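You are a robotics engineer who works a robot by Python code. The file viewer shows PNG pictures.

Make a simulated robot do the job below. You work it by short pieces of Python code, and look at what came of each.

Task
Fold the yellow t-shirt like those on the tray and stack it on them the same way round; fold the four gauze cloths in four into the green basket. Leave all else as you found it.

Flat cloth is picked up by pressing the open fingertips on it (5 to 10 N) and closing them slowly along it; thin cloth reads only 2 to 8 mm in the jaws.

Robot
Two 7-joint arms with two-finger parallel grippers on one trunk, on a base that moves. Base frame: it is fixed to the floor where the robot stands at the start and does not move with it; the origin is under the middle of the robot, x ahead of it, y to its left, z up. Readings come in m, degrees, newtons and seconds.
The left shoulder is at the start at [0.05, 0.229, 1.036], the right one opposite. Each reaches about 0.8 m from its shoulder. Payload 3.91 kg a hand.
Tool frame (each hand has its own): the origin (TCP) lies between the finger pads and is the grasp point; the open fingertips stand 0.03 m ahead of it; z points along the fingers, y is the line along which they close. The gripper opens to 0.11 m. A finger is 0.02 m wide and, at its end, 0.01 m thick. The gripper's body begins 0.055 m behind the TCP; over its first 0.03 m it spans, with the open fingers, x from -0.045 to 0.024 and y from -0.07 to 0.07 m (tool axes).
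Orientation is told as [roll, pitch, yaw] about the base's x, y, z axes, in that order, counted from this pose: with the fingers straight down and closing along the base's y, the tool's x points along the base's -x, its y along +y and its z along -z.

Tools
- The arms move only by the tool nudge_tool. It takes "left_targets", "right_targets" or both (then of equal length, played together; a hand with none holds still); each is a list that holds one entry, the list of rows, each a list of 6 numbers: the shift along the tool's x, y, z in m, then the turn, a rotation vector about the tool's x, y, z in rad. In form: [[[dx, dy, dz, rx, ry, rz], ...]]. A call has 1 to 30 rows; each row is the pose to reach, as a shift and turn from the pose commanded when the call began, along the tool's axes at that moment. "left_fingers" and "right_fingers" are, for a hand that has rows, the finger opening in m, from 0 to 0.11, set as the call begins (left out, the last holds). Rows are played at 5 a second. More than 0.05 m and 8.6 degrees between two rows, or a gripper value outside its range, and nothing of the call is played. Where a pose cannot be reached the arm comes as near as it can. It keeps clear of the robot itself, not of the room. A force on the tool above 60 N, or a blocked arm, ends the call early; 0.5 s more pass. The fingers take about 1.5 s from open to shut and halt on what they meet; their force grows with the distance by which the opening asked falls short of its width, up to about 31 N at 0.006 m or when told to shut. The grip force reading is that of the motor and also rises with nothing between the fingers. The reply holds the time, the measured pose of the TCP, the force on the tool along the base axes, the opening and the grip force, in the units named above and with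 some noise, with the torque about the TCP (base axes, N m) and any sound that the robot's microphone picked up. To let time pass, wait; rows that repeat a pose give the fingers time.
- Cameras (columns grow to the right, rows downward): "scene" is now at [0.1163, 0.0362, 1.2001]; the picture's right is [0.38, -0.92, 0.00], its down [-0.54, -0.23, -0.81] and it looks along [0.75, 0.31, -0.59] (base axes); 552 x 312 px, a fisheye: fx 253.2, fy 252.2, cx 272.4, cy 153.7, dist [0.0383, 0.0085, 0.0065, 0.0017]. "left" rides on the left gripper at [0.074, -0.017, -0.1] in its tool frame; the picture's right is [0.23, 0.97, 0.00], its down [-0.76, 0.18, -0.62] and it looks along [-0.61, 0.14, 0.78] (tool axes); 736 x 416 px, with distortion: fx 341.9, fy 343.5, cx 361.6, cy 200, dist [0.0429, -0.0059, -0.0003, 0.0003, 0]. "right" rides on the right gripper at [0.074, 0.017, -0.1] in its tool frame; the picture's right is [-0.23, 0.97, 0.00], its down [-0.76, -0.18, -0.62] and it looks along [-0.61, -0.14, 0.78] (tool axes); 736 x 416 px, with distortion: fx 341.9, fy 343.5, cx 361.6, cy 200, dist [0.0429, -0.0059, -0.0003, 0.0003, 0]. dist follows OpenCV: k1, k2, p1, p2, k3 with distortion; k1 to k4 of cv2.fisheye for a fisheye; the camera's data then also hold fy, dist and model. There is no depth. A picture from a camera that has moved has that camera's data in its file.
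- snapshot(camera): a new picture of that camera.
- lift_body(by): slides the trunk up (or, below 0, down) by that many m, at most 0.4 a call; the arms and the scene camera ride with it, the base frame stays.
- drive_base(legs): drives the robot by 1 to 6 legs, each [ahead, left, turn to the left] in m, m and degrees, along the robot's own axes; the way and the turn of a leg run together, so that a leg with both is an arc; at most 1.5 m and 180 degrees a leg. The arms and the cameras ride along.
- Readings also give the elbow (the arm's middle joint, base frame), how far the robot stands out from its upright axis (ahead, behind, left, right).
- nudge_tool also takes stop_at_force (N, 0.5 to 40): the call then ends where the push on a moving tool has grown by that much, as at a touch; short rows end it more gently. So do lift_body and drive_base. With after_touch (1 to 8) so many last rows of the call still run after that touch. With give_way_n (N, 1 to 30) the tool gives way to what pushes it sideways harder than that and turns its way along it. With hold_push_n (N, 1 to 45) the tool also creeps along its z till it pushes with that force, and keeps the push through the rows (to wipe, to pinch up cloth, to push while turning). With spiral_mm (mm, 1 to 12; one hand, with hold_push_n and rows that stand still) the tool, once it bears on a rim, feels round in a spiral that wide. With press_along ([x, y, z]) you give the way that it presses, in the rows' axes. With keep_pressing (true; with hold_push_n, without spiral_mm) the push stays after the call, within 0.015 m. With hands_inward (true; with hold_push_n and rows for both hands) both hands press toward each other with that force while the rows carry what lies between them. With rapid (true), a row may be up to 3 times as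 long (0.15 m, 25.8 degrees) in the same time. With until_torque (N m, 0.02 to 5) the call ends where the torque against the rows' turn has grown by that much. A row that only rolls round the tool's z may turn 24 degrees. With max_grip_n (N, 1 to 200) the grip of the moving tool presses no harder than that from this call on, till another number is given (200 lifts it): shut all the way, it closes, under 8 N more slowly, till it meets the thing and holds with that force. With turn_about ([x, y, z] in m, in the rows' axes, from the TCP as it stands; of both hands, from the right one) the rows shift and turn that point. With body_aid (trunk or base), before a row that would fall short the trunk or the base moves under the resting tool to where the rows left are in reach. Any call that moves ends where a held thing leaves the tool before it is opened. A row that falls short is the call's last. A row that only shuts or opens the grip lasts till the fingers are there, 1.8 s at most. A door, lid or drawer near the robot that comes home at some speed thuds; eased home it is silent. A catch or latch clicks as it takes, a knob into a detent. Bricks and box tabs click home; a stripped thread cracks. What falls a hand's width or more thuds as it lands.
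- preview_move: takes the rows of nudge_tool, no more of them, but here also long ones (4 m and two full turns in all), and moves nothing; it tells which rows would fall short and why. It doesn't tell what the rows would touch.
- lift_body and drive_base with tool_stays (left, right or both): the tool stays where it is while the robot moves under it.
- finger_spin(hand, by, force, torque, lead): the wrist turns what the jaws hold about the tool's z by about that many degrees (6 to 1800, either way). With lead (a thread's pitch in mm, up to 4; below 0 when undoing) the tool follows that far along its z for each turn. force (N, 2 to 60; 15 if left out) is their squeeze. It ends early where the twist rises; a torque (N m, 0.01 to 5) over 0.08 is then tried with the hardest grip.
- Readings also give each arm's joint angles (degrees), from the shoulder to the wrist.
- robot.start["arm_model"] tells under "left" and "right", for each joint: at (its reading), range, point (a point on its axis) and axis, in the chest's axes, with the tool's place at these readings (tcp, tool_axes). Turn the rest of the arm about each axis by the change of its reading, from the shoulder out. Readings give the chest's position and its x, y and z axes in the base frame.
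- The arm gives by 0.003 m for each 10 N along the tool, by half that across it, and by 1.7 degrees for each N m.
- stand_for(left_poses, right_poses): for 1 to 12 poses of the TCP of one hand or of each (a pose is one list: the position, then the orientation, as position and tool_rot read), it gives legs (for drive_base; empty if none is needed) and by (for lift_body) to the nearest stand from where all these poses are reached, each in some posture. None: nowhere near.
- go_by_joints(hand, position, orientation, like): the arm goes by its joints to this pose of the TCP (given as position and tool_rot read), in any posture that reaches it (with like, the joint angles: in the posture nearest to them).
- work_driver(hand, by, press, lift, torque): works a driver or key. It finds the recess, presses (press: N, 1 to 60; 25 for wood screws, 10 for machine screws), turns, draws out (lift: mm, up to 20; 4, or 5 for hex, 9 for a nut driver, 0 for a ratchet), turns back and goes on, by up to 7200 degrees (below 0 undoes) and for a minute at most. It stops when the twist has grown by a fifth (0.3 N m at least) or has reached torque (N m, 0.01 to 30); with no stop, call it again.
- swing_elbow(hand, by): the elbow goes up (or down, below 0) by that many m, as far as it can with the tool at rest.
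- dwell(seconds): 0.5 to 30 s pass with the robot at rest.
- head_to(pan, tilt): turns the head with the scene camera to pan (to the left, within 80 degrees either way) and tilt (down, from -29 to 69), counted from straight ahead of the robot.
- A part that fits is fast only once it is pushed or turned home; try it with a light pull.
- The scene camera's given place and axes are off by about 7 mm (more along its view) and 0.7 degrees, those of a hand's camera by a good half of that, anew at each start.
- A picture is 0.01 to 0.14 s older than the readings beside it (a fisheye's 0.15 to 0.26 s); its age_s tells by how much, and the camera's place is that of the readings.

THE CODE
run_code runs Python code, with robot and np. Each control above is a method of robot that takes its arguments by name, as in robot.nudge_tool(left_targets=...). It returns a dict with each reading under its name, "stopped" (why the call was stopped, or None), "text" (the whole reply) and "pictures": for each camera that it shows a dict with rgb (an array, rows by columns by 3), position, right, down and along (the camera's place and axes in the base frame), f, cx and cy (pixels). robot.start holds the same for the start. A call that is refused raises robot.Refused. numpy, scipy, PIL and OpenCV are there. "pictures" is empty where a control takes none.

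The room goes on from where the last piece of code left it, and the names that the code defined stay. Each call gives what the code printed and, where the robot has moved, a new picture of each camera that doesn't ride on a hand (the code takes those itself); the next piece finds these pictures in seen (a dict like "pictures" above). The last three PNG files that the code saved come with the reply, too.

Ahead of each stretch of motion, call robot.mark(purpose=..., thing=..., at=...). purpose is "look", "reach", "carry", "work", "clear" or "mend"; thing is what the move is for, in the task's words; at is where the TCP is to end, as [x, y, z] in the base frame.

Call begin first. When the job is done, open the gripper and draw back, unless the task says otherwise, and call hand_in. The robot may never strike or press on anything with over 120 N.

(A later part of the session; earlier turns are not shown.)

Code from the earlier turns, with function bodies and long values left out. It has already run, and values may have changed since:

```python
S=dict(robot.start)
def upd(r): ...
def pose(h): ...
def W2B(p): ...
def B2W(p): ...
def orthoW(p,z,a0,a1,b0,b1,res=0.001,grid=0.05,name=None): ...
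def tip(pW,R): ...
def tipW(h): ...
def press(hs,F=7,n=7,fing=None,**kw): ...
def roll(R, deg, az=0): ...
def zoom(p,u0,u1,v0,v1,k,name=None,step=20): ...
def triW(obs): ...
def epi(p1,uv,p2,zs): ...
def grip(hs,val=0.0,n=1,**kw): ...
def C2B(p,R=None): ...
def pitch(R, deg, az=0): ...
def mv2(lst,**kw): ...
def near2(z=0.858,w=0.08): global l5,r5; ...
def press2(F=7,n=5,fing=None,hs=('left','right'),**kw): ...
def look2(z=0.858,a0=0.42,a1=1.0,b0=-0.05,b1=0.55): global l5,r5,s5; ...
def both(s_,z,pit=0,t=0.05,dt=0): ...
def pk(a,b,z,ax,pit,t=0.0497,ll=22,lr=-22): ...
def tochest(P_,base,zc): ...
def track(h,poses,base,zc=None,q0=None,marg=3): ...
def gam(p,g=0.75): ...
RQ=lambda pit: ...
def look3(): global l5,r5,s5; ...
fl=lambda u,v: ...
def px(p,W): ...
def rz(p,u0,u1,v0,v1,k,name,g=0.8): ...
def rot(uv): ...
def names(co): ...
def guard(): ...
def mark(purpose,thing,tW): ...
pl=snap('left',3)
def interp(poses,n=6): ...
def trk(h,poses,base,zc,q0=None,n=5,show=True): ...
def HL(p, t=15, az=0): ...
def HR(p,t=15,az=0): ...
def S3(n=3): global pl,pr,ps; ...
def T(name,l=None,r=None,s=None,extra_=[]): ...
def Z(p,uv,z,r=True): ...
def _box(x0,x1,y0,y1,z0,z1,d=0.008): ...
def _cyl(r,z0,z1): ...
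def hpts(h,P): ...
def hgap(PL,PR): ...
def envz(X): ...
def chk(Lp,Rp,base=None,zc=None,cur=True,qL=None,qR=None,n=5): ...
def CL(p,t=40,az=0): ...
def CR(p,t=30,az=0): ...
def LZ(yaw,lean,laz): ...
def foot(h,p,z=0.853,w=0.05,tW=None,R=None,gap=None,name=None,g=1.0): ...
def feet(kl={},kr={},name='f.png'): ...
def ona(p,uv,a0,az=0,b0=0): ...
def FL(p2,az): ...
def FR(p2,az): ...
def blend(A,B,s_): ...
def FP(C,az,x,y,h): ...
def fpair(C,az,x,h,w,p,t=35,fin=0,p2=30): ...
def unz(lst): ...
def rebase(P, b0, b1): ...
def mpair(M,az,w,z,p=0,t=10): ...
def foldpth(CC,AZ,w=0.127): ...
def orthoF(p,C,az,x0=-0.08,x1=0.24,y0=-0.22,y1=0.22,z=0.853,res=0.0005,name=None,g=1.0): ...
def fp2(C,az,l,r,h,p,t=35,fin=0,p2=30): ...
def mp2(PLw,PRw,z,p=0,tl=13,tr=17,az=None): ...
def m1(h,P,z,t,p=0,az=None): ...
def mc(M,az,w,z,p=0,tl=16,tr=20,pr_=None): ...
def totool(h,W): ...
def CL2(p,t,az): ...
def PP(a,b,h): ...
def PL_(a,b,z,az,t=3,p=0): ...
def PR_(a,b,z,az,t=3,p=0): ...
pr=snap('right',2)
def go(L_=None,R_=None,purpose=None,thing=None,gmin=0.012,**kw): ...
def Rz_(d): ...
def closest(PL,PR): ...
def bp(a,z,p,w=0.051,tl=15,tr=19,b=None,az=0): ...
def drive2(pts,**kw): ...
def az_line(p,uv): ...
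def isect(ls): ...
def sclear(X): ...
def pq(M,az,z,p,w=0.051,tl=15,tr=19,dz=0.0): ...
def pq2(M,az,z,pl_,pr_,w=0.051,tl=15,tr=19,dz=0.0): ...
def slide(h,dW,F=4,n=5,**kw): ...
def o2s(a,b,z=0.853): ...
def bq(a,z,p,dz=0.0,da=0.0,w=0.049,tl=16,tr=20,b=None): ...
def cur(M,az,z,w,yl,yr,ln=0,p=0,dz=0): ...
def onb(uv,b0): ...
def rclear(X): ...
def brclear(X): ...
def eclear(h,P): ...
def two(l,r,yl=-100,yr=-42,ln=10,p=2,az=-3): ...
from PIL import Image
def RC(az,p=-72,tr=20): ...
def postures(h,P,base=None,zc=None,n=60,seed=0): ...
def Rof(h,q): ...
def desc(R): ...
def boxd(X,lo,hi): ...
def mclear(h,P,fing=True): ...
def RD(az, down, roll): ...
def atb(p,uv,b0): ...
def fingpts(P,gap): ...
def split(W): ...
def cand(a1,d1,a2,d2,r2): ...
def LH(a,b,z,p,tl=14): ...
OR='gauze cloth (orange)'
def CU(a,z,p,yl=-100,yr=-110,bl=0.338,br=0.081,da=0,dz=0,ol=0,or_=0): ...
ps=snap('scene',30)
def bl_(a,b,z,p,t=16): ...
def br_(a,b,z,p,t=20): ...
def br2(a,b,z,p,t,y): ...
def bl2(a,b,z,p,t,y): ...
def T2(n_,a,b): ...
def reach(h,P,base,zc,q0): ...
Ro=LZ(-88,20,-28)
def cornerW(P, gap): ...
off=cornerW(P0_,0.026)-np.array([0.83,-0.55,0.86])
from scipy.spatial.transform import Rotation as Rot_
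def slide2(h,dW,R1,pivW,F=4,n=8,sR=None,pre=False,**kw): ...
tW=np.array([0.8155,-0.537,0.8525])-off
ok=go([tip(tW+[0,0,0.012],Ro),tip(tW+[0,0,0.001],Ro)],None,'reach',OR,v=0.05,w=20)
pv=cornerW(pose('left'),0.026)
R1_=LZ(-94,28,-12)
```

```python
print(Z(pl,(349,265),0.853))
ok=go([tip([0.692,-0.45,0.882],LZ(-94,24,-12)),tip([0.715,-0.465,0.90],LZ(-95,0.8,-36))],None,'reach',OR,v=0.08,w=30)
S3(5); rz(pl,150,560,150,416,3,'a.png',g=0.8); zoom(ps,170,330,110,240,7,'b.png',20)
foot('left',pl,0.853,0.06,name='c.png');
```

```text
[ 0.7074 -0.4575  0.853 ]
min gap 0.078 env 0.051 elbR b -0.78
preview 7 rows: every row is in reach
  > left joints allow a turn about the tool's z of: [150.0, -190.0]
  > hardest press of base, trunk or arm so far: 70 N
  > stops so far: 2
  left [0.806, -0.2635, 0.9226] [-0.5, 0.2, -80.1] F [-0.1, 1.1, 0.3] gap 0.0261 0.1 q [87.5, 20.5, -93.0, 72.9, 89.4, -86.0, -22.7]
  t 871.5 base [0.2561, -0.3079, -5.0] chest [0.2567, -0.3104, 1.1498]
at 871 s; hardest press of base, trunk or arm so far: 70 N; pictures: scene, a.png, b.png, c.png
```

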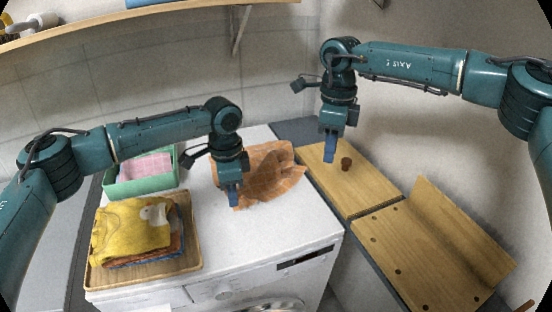

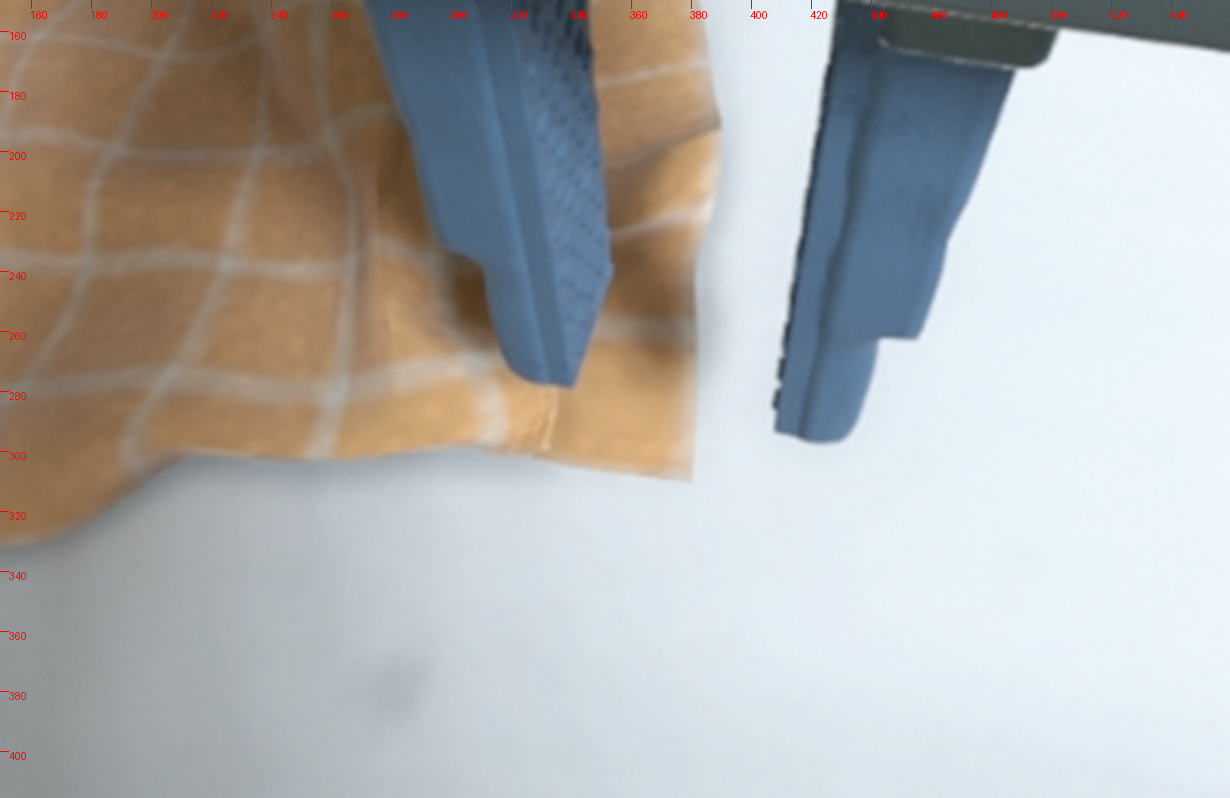

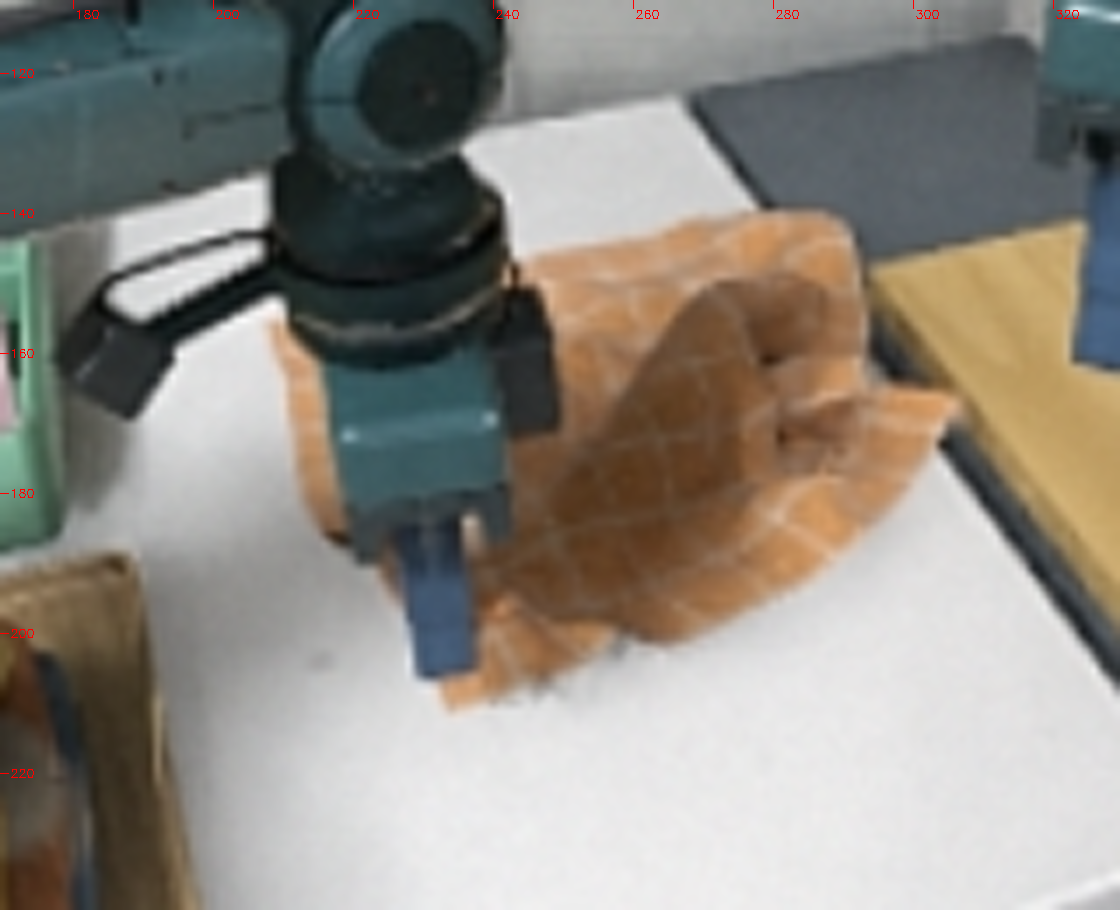

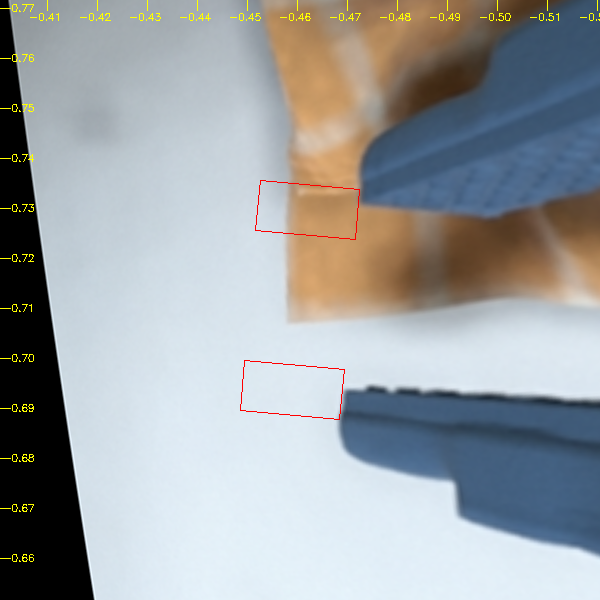

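```python
Rp_=LZ(-91,0.8,-36)
ok=go([tip([0.727,-0.471,0.872],Rp_),tip([0.729,-0.472,0.855],Rp_)],None,'work',OR,v=0.06,w=30)
if ok:
    press('left',6,4)
    S3(2); a_=pl
    press('left',5,3,fing=0.05)
    S3(4)
    rz(a_,150,560,150,416,3,'b.png',g=0.8); rz(pl,150,560,150,416,3,'a.png',g=0.8)
    foot('left',pl,0.852,0.06,name='c.png');
```

```text
min gap 0.073 env 0.088 elbR b -0.78
preview 5 rows: every row is in reach
  > left joints allow a turn about the tool's z of: [150.0, -190.0]
  > hardest press of base, trunk or arm so far: 70 N
  > stops so far: 2
  left [0.8258, -0.2708, 0.8852] [0.8, -0.5, -76.3] F [0.0, 1.1, 0.6] gap 0.0261 0.1 q [85.0, 17.0, -95.8, 65.8, 88.0, -80.7, -22.1]
  t 872.7 base [0.2561, -0.3079, -5.0] chest [0.2567, -0.3102, 1.1488]
  > left_mean force: [0.06, 1.37, 3.5]
  > right_mean force: [0.43, 0.63, 0.33]
  > left joints allow a turn about the tool's z of: [150.0, -190.0]
  > hardest press of base, trunk or arm so far: 70 N
  > stops so far: 2
  left tip [ 0.7298 -0.4731  0.8523] F [-0.6, 1.8, 6.1] gap 0.0261 0.1 t 873.9
  > left_mean force: [-0.91, 0.79, 4.76]
  > right_mean force: [0.39, 0.65, 0.34]
  > left joints allow a turn about the tool's z of: [150.0, -190.0]
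  > hardest press of base, trunk or arm so far: 70 N
  > stops so far: 2
  left tip [ 0.7285 -0.4731  0.852 ] F [-0.7, 0.7, 4.1] gap 0.0499 0.0 t 875.1
at 875 s; hardest press of base, trunk or arm so far: 70 N; pictures: scene, b.png, a.png, c.png
```

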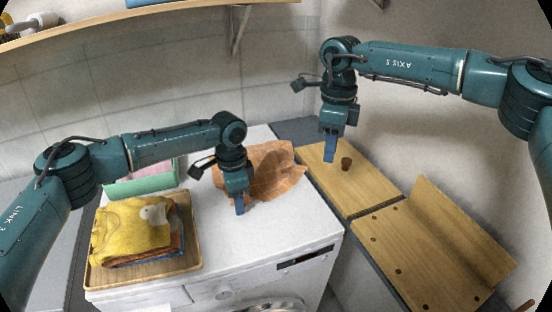

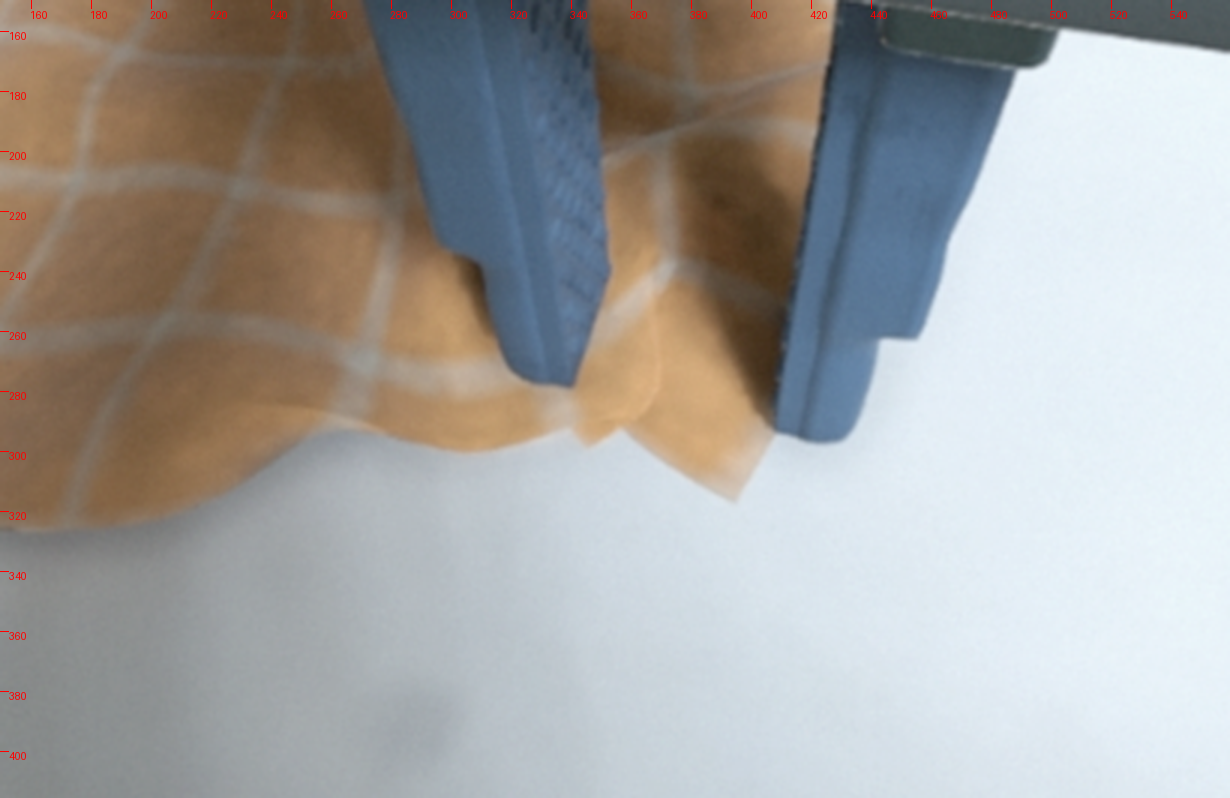

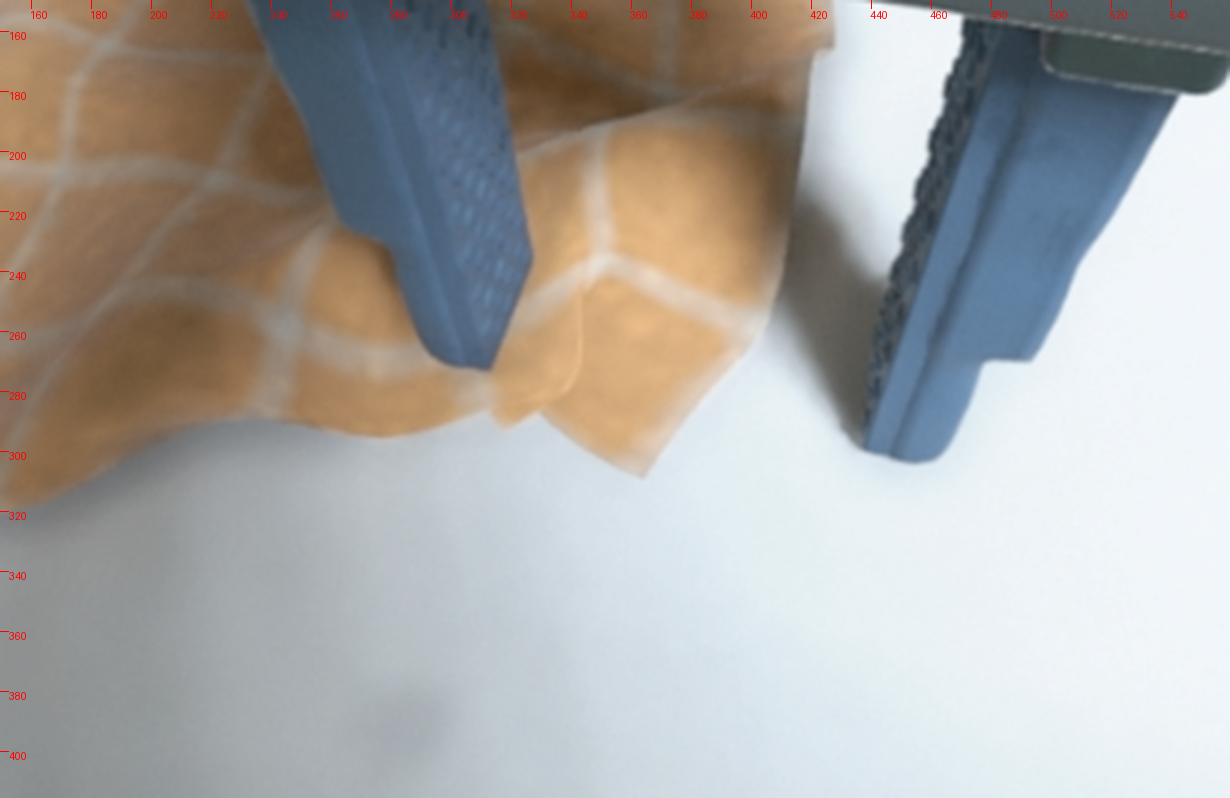

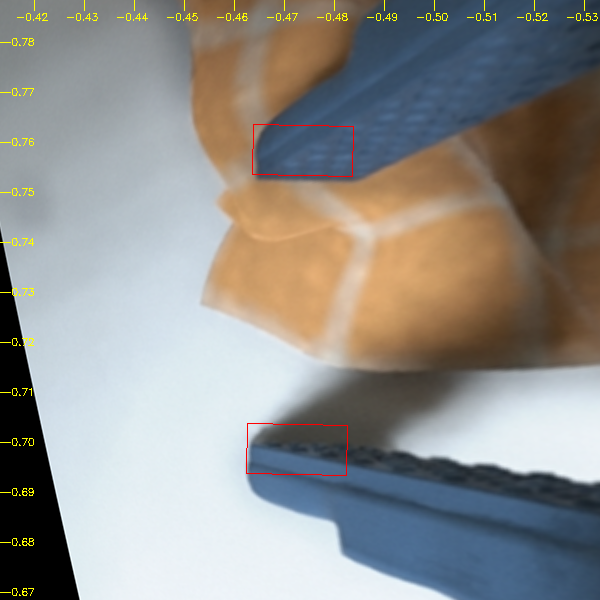

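```python
def MW(h): return np.round(B2W(np.array(S[h+'_moment'],float)),3)
print('loaded far',MW('left'),S['left_wrist_force'])
Rp_=LZ(-90,0.8,-20)
ok=go([tip([0.733,-0.472,0.868],Rp_),tip([0.753,-0.466,0.866],Rp_),tip([0.754,-0.466,0.857],Rp_)],None,'work',OR,v=0.04,w=30,lf=0.04)
if ok:
    M0=MW('left'); F0=np.array(S['left_wrist_force']); print('free',M0,F0)
    press('left',7,4)
    print('pressed',MW('left')-M0,np.array(S['left_wrist_force'])-F0,S['left_tool_rot'])
    S3(3)
    rz(pl,150,560,150,416,3,'a.png',g=0.8)
```

```text
loaded far [-0.124 -0.04  -0.01 ] [-0.7, 0.7, 4.1]
min gap 0.071 env 0.085 elbR b -0.78
preview 7 rows: every row is in reach
  > left joints allow a turn about the tool's z of: [140.0, -200.0]
  > hardest press of base, trunk or arm so far: 70 N
  > stops so far: 2
  left [0.8477, -0.258, 0.8844] [0.8, -0.3, -75.3] F [0.0, 1.1, 0.6] gap 0.0389 0.0 q [84.4, 15.7, -94.7, 59.0, 87.9, -81.2, -26.6]
  t 876.8 base [0.2561, -0.3079, -5.0] chest [0.2567, -0.3103, 1.1488]
free [-0.148  0.029 -0.01 ] [0.  1.1 0.6]
  > left_mean force: [-0.41, 1.48, 4.48]
  > right_mean force: [0.44, 0.64, 0.32]
  > left joints allow a turn about the tool's z of: [140.0, -200.0]
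  > hardest press of base, trunk or arm so far: 70 N
  > stops so far: 2
  left tip [ 0.7545 -0.4653  0.8521] F [-0.7, 1.7, 7.7] gap 0.0389 0.1 t 877.8
pressed [0.076 0.011 0.01 ] [-0.7  0.6  7.1] [1.0, -0.4, -75.2]
at 878 s; hardest press of base, trunk or arm so far: 70 N; pictures: scene, a.png
```

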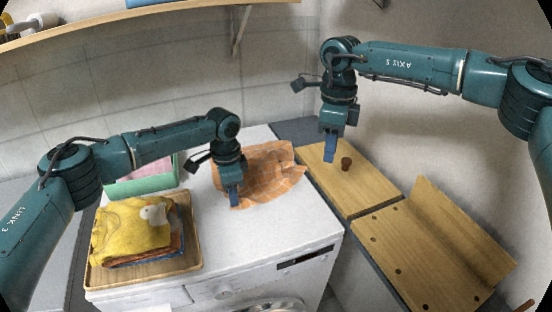

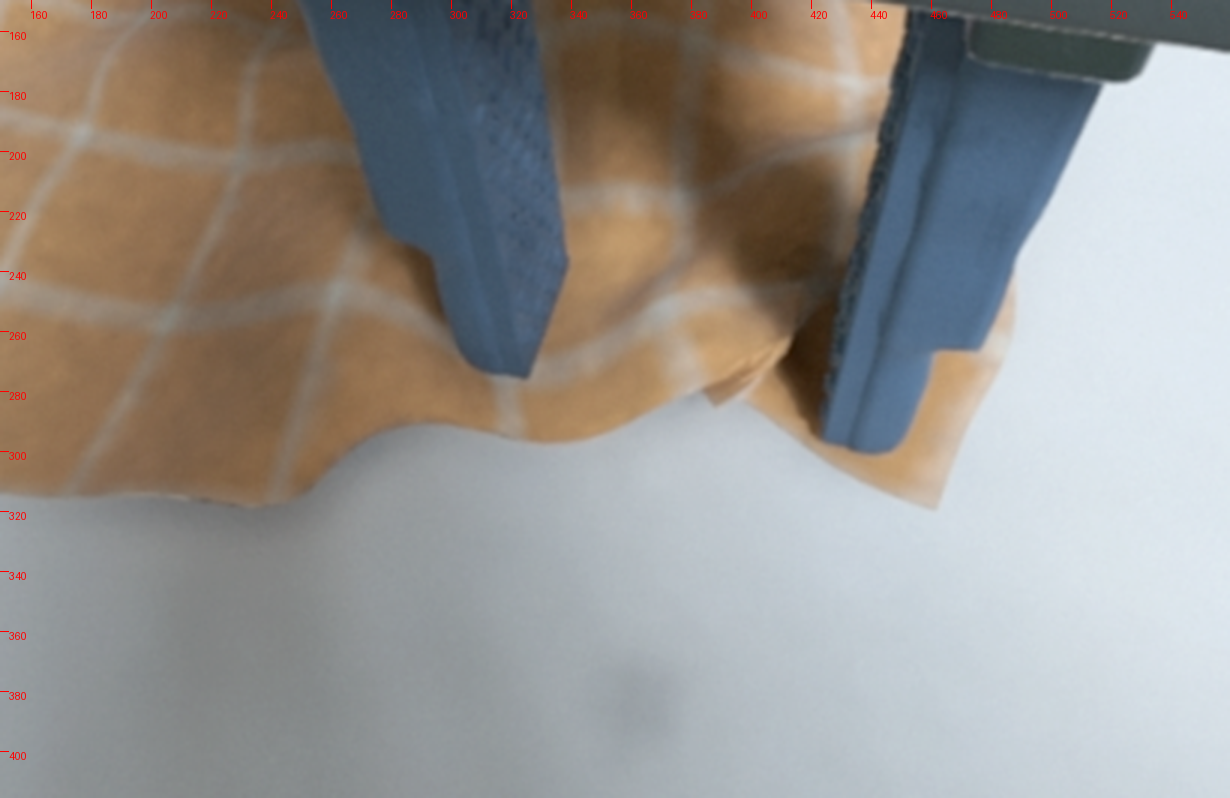

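```python
press('left',7,4,fing=0.066)
print(MW('left')-M0)
S3(3)
rz(pl,150,600,150,416,3,'a.png',g=0.8)
foot('left',pl,0.852,0.07,name='c.png');
```

```text
> left_mean force: [1.14, 1.37, 6.93]
  > right_mean force: [0.48, 0.64, 0.32]
  > left joints allow a turn about the tool's z of: [140.0, -200.0]
  > hardest press of base, trunk or arm so far: 70 N
  > stops so far: 2
  left tip [ 0.7553 -0.4654  0.8517] F [0.8, 1.2, 6.0] gap 0.0658 0.0 t 879.2
[0.005 0.174 0.02 ]
at 879 s; hardest press of base, trunk or arm so far: 70 N; pictures: scene, a.png, c.png
```

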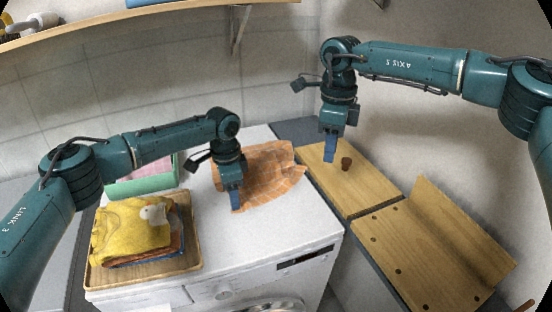

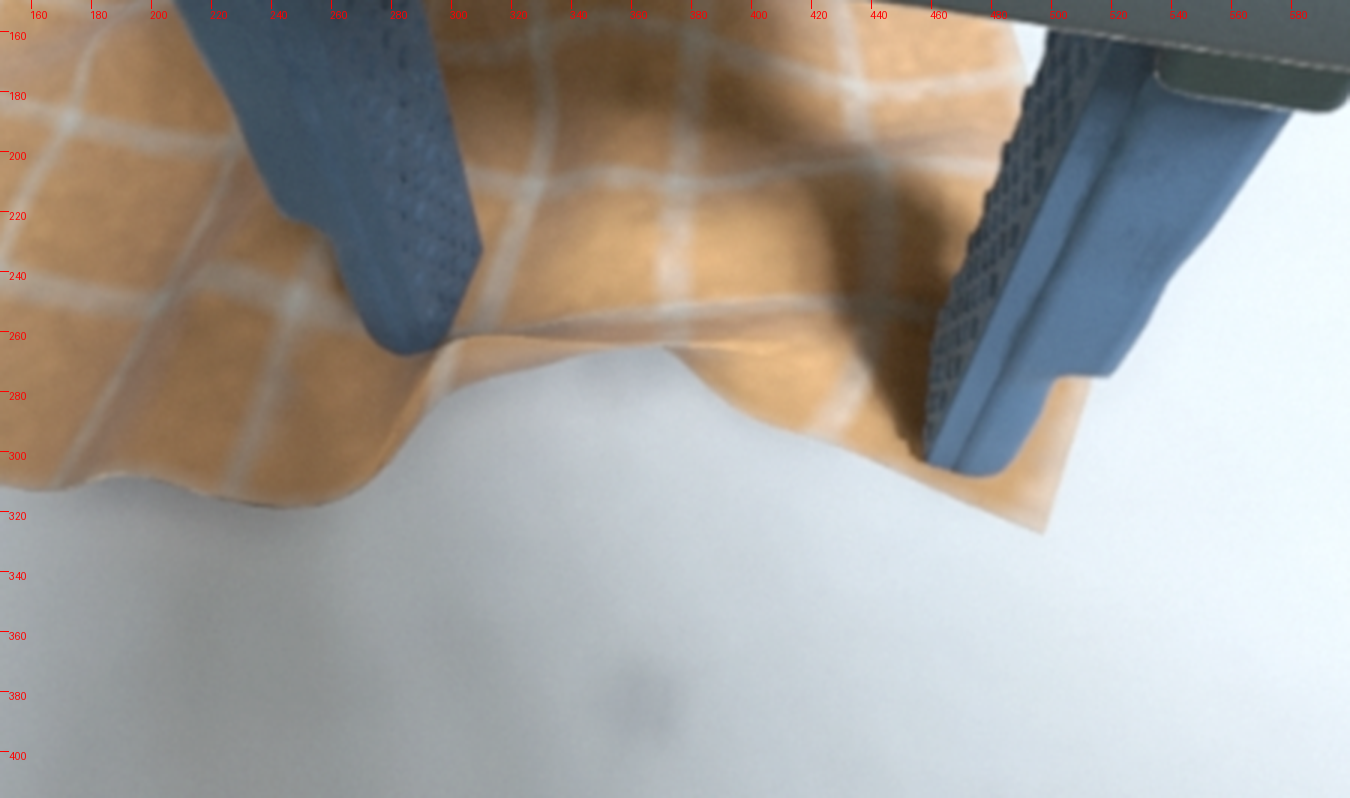

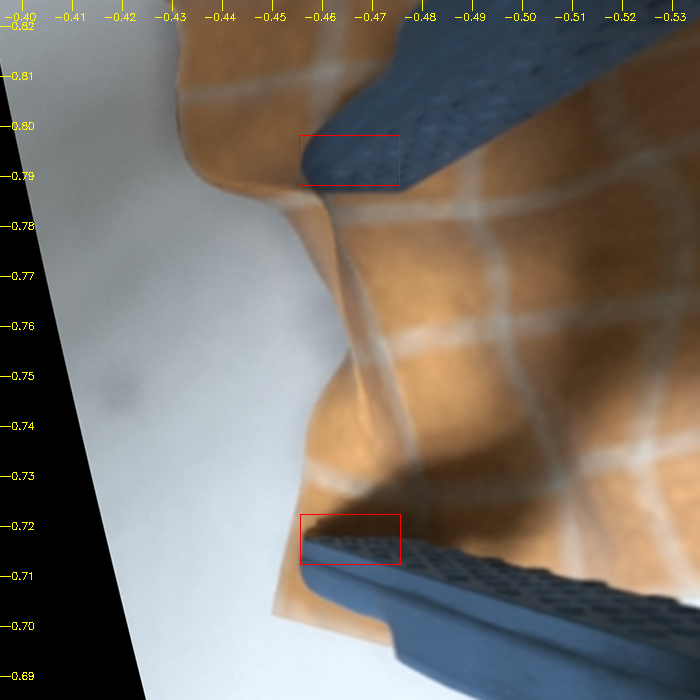

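```python
Rp_=LZ(-102,0.6,-30)
ok=go([tip([0.754,-0.466,0.87],LZ(-91,0.8,-20)),tip([0.735,-0.467,0.882],LZ(-97,0.7,-25))],None,'reach',OR,v=0.06,w=30)
ok=go([tip([0.719,-0.468,0.876],Rp_)],None,None,OR,v=0.03,w=30,lf=0.026)
S3(4)
rz(pl,150,600,150,416,3,'a.png',g=0.8)
foot('left',pl,0.852,0.05,name='c.png');
```

```text
min gap 0.078 env 0.085 elbR b -0.78
preview 5 rows: every row is in reach
  > left joints allow a turn about the tool's z of: [140.0, -200.0]
  > hardest press of base, trunk or arm so far: 70 N
  > stops so far: 2
  left [0.8288, -0.2644, 0.909] [1.1, -0.1, -81.9] F [-0.1, 1.1, 0.1] gap 0.0661 0.0 q [86.4, 18.1, -93.4, 66.6, 87.7, -83.8, -28.1]
  t 880.8 base [0.2561, -0.3079, -5.0] chest [0.2569, -0.3104, 1.1485]
min gap 0.075 env 0.109 elbR b -0.78
preview 4 rows: every row is in reach
  > left joints allow a turn about the tool's z of: [140.0, -200.0]
  > hardest press of base, trunk or arm so far: 70 N
  > stops so far: 2
  left [0.8142, -0.2683, 0.9058] [0.2, -0.4, -87.4] F [0.0, 1.2, 0.3] gap 0.0423 0.1 q [85.8, 19.2, -93.1, 70.3, 87.8, -84.0, -31.1]
  t 882.1 base [0.2561, -0.3079, -5.0] chest [0.2568, -0.3102, 1.1485]
at 883 s; hardest press of base, trunk or arm so far: 70 N; pictures: scene, a.png, c.png
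```

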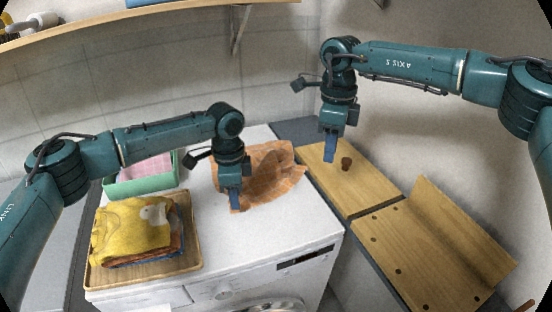

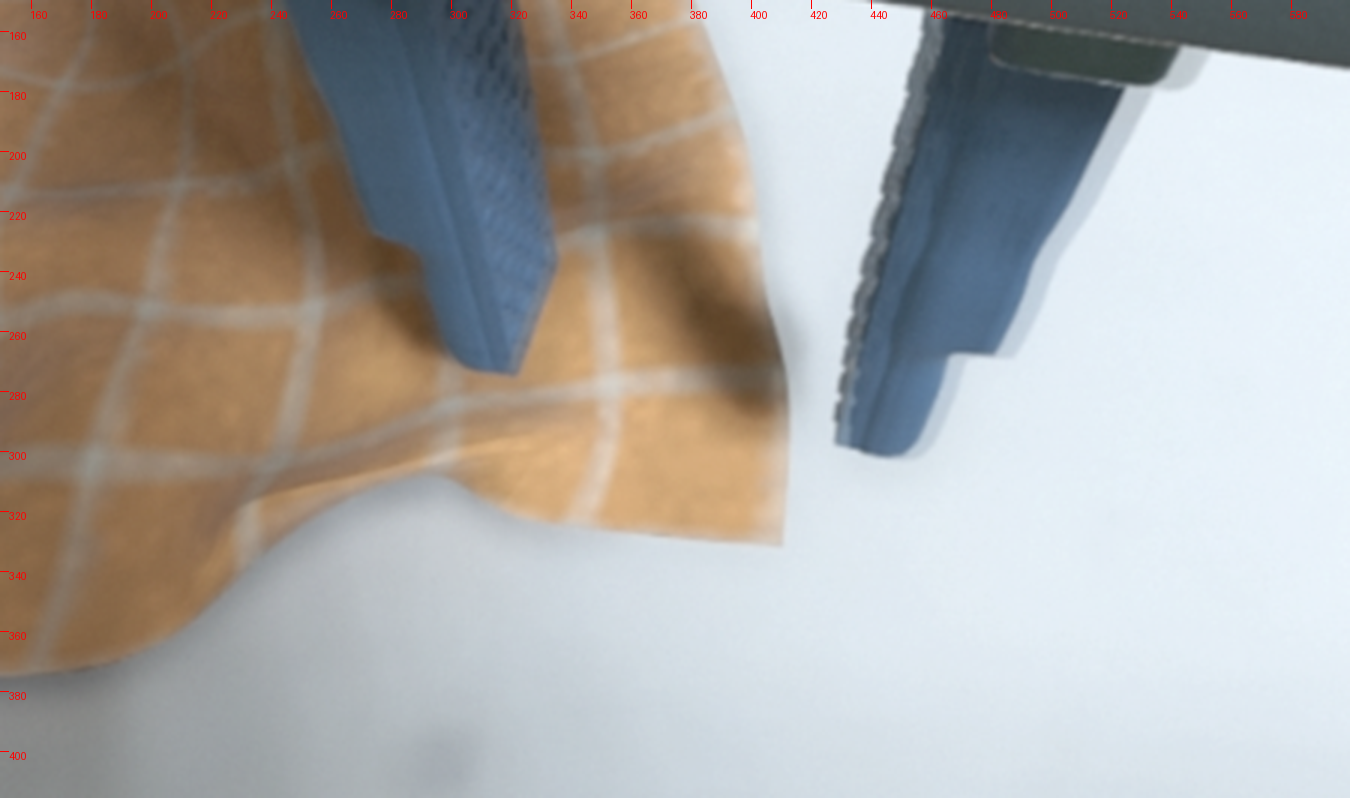

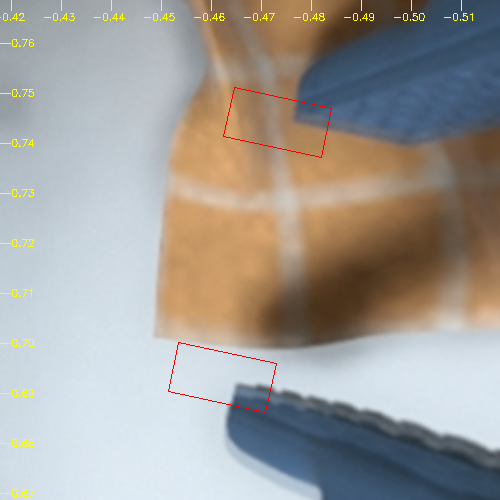

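```python
Rp_=LZ(-96,0.6,-20)
ok=go([tip([0.7205,-0.4635,0.866],Rp_),tip([0.7205,-0.4635,0.857],Rp_)],None,None,OR,v=0.02,w=30,lf=0.026,nmin=5)
print(S['left_finger_gap'])
if ok and S['left_finger_gap']<0.028:
    M0=MW('left'); F0=np.array(S['left_wrist_force'])
    press('left',7,4)
    print('pressed',MW('left')-M0,np.array(S['left_wrist_force'])-F0)
    S3(3)
    rz(pl,200,560,180,400,3,'a.png',g=0.8)
```

```text
min gap 0.076 env 0.090 elbR b -0.78
preview 6 rows: every row is in reach
  > left joints allow a turn about the tool's z of: [140.0, -200.0]
  > hardest press of base, trunk or arm so far: 70 N
  > stops so far: 2
  left [0.8146, -0.2643, 0.8873] [0.7, 0.1, -81.4] F [-0.1, 1.2, 0.4] gap 0.0261 0.1 q [84.8, 19.2, -95.3, 70.0, 87.1, -81.5, -25.1]
  t 884.4 base [0.2561, -0.3079, -5.0] chest [0.257, -0.3101, 1.1501]
0.0261
  > left_mean force: [-0.19, 1.38, 2.43]
  > right_mean force: [0.37, 0.4, 0.39]
  > left joints allow a turn about the tool's z of: [140.0, -200.0]
  > hardest press of base, trunk or arm so far: 70 N
  > stops so far: 2
  left tip [ 0.7207 -0.4635  0.8519] F [-0.9, 2.4, 8.9] gap 0.0264 0.1 t 885.3
pressed [ 0.056  0.171 -0.03 ] [-0.8  1.2  8.5]
at 885 s; hardest press of base, trunk or arm so far: 70 N; pictures: scene, a.png
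```

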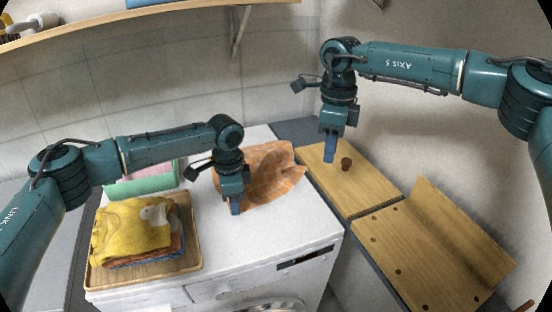

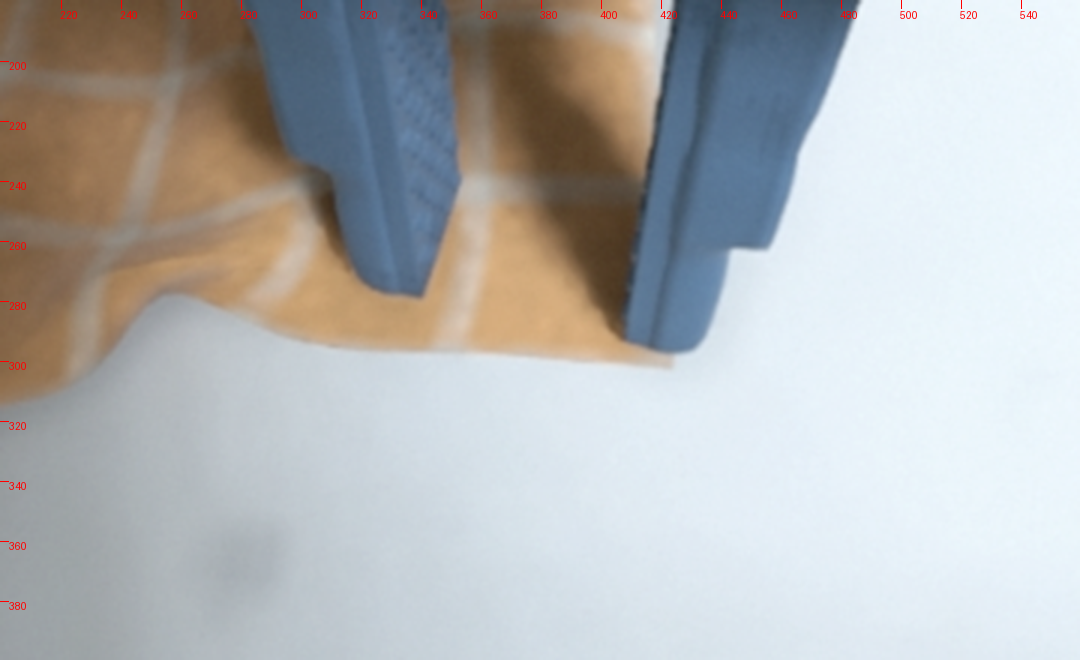

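```python
def ra(h,M0,F0):
    dM=MW(h)-M0; dF=B2W(np.array(S[h+'_wrist_force'])-F0)
    return round((-0.03*dF[0]-dM[1])/dF[2],4), round((dM[0]-0.03*dF[1])/dF[2],4), round(dF[2],1)
print(ra('left',M0,F0))
P_=pose('left')
slide2('left',(0,0),pitch(P_[1],-0.6,-6),tipW('left'),7,2)
print(ra('left',M0,F0),S['left_tool_rot'])
```

```text
(np.float64(-0.0185), np.float64(0.0018), np.float64(8.5))
  left tip [ 0.7207 -0.4636  0.8517] F [-0.8, 2.0, 6.2] gap 0.0261 t 886.0
(np.float64(-0.0084), np.float64(0.0015), np.float64(5.8)) [0.1, 0.0, -81.5]
at 886 s; hardest press of base, trunk or arm so far: 70 N; pictures: scene
```

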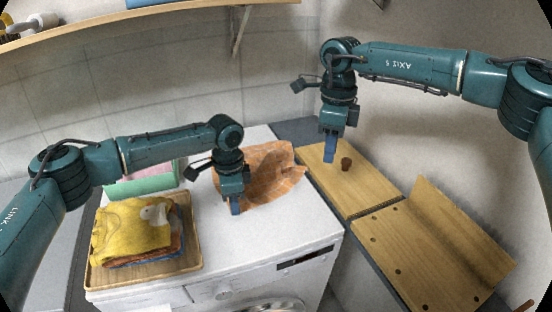

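```python
press2(7,2,fing=0.0,hs=('left',),max_grip_n=7.5)
S3(3)
rz(pl,200,560,180,400,3,'a.png',g=0.8)
```

```text
left tip [ 0.7205 -0.4641  0.8517] F [-0.5, 1.1, 7.8] gap 0.0023 4.5 t 888.2
at 888 s; hardest press of base, trunk or arm so far: 70 N; pictures: scene, a.png
```

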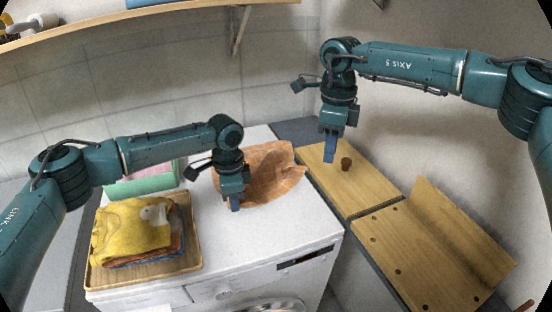

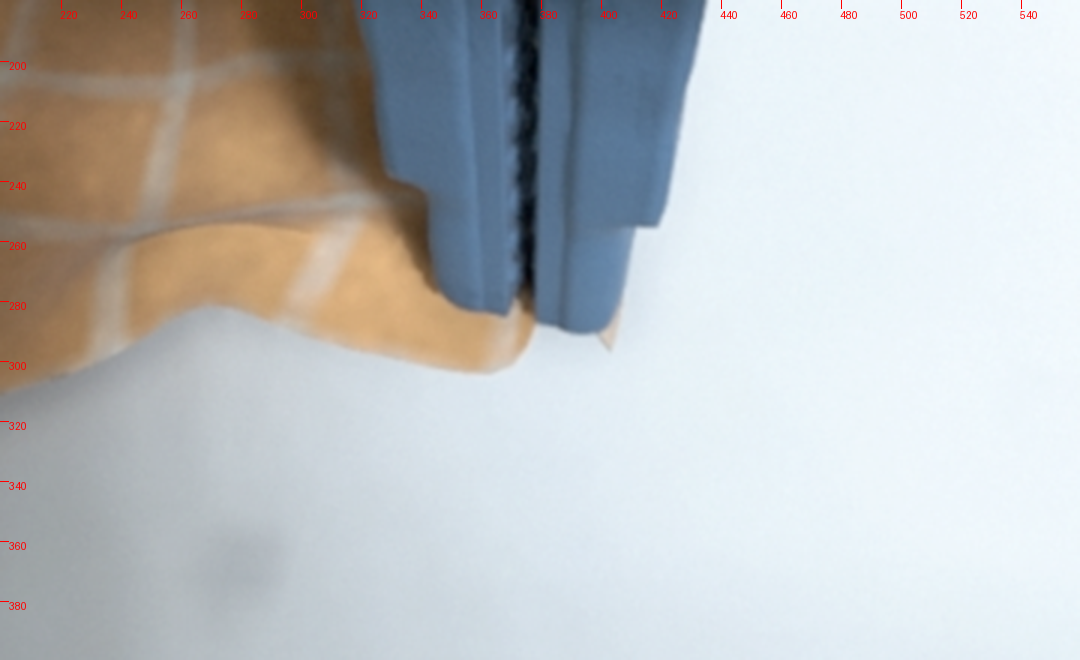

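```python
Lp=[tip([0.70,-0.452,0.872],LZ(-92,2,-20)),tip([0.62,-0.415,0.882],LZ(-76,4,-30)),tip([0.538,-0.405,0.885],LZ(-62,5,-40))]
ok=go(Lp,None,'work',OR,v=0.11,w=30,max_grip_n=12,lf=0.0)
S3(5)
rz(pr,0,736,100,416,2,'a.png',g=0.8); zoom(ps,170,350,110,280,6,'b.png',20)
b=orthoW(pr,0.853,0.56,0.90,-0.72,-0.42,res=0.0004,grid=0.05);a=orthoW(ps,0.853,0.56,0.90,-0.72,-0.42,res=0.0004,grid=0.05);Image.fromarray(np.hstack([b,a])).save('c.png')
```

```text
min gap 0.081 env 0.048 elbR b -0.78
preview 11 rows: every row is in reach
  > left joints allow a turn about the tool's z of: [220.0, -130.0]
  > hardest press of base, trunk or arm so far: 70 N
  > stops so far: 2
  left [0.6212, -0.2528, 0.9125] [1.8, -4.2, -47.2] F [0.0, 1.0, 0.0] gap 0.002 11.4 q [85.0, 35.3, -94.5, 122.9, 78.3, -84.4, 46.2]
  t 890.9 base [0.2561, -0.3079, -5.0] chest [0.257, -0.31, 1.1499]
at 891 s; hardest press of base, trunk or arm so far: 70 N; pictures: scene, a.png, b.png, c.png
```

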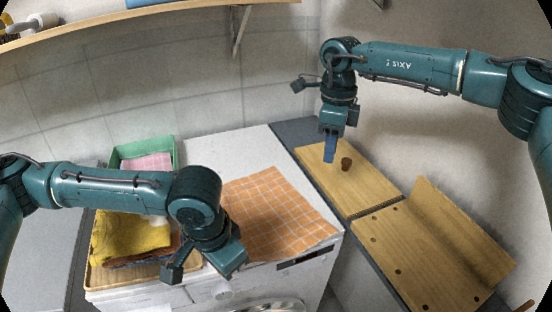

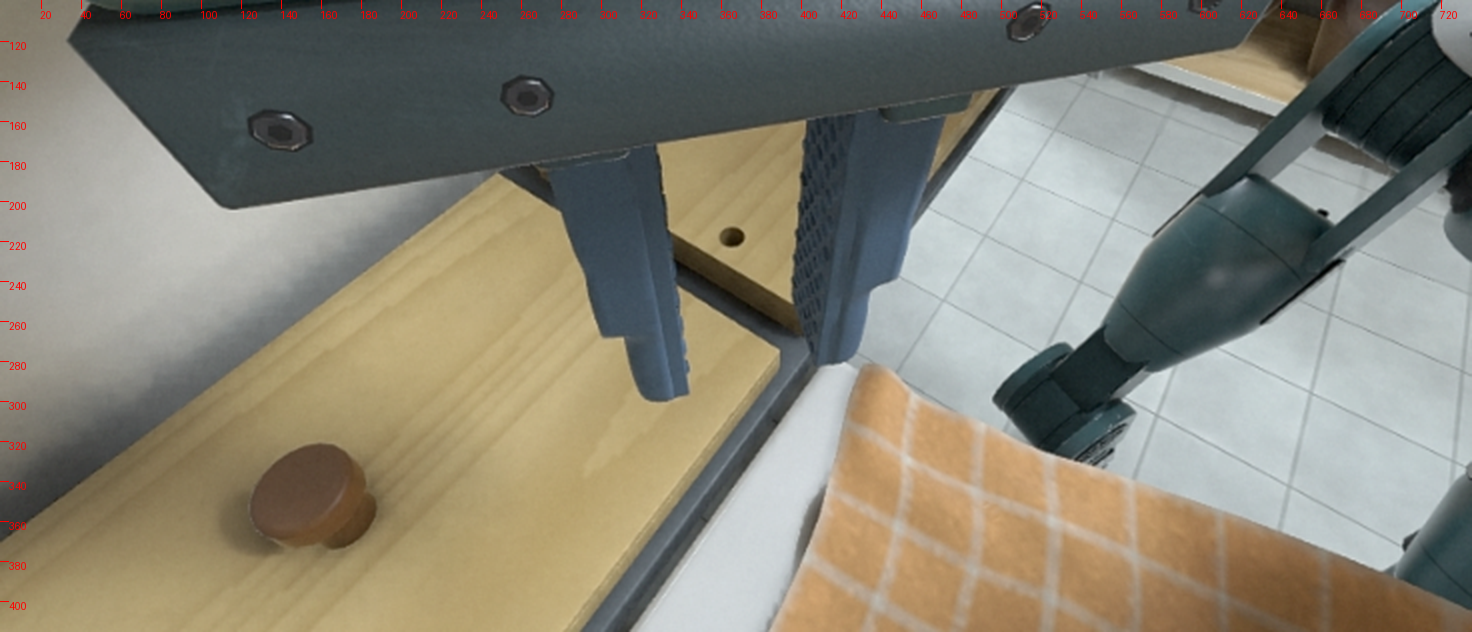

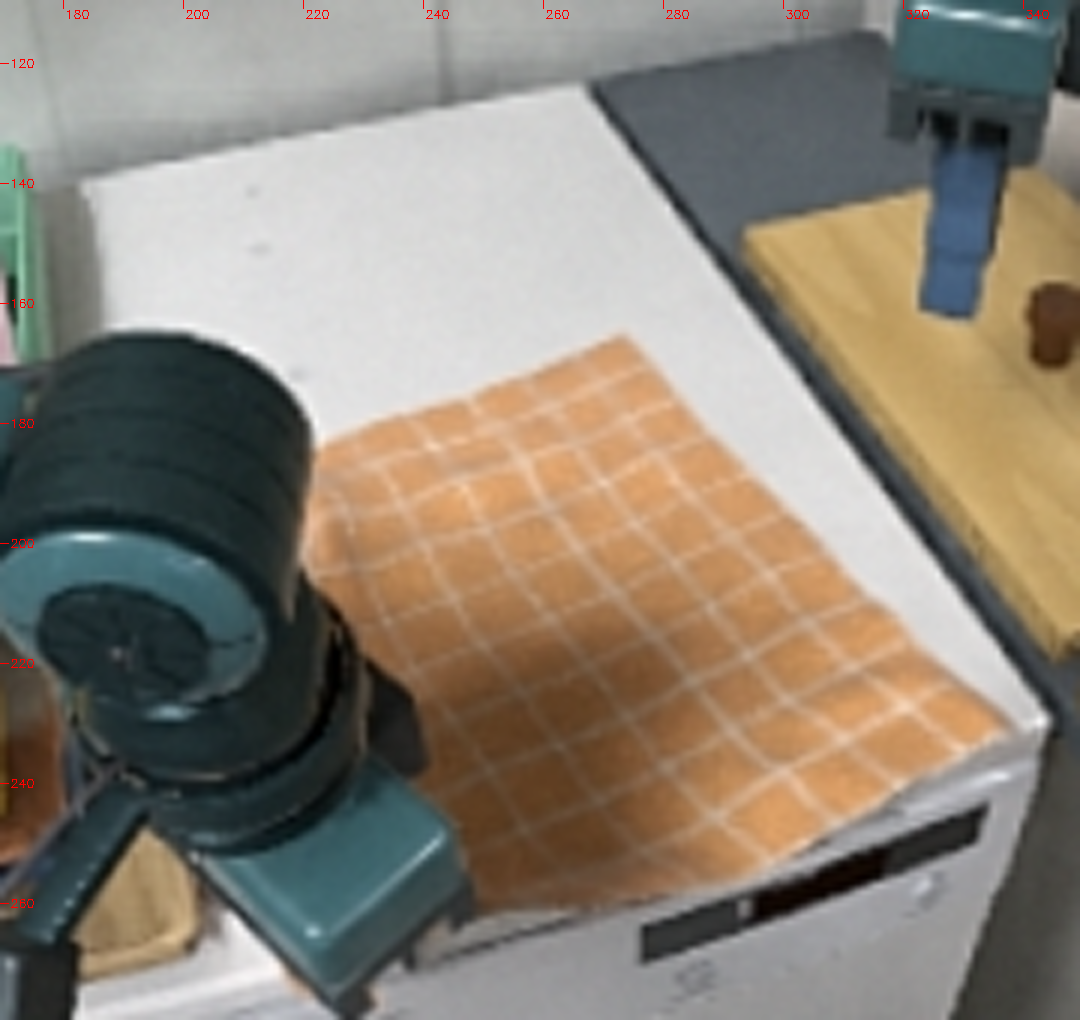

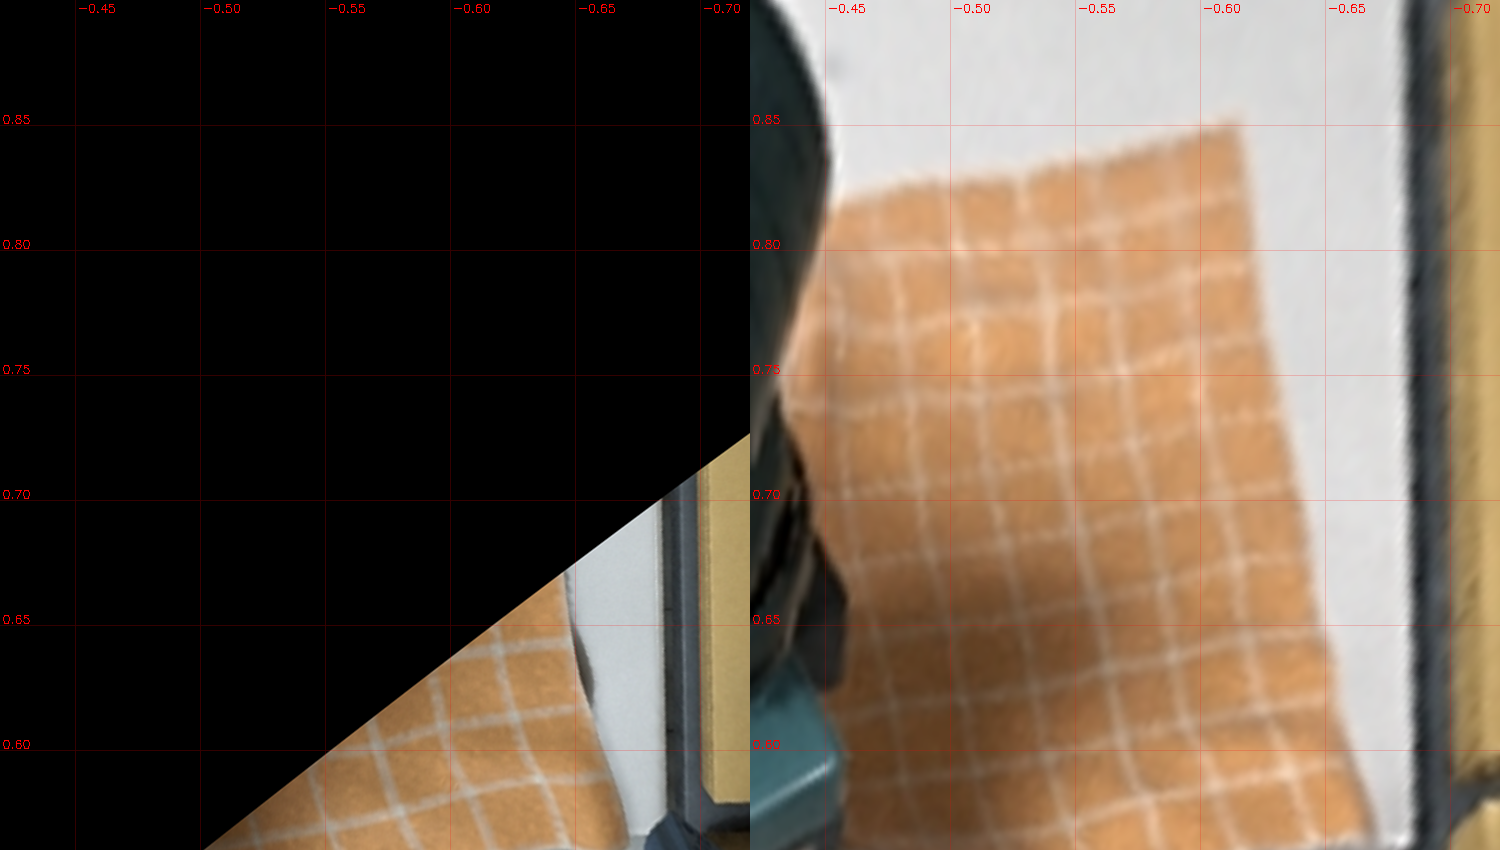

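```python
b=orthoW(pr,0.852,0.50,0.66,-0.72,-0.56,res=0.0002,grid=0.02);a=orthoW(ps,0.852,0.50,0.66,-0.72,-0.56,res=0.0002,grid=0.02);Image.fromarray(np.hstack([b,a])).save('c.png')
rz(pl,0,736,0,416,2,'a.png',g=0.8)
T('corner',r=(436,281),s=(337.5,232))
```

```text
corner [ 0.5615 -0.6662  0.8558] [0.0021, 0.0021]
at 891 s; hardest press of base, trunk or arm so far: 70 N; pictures: c.png, a.png
```

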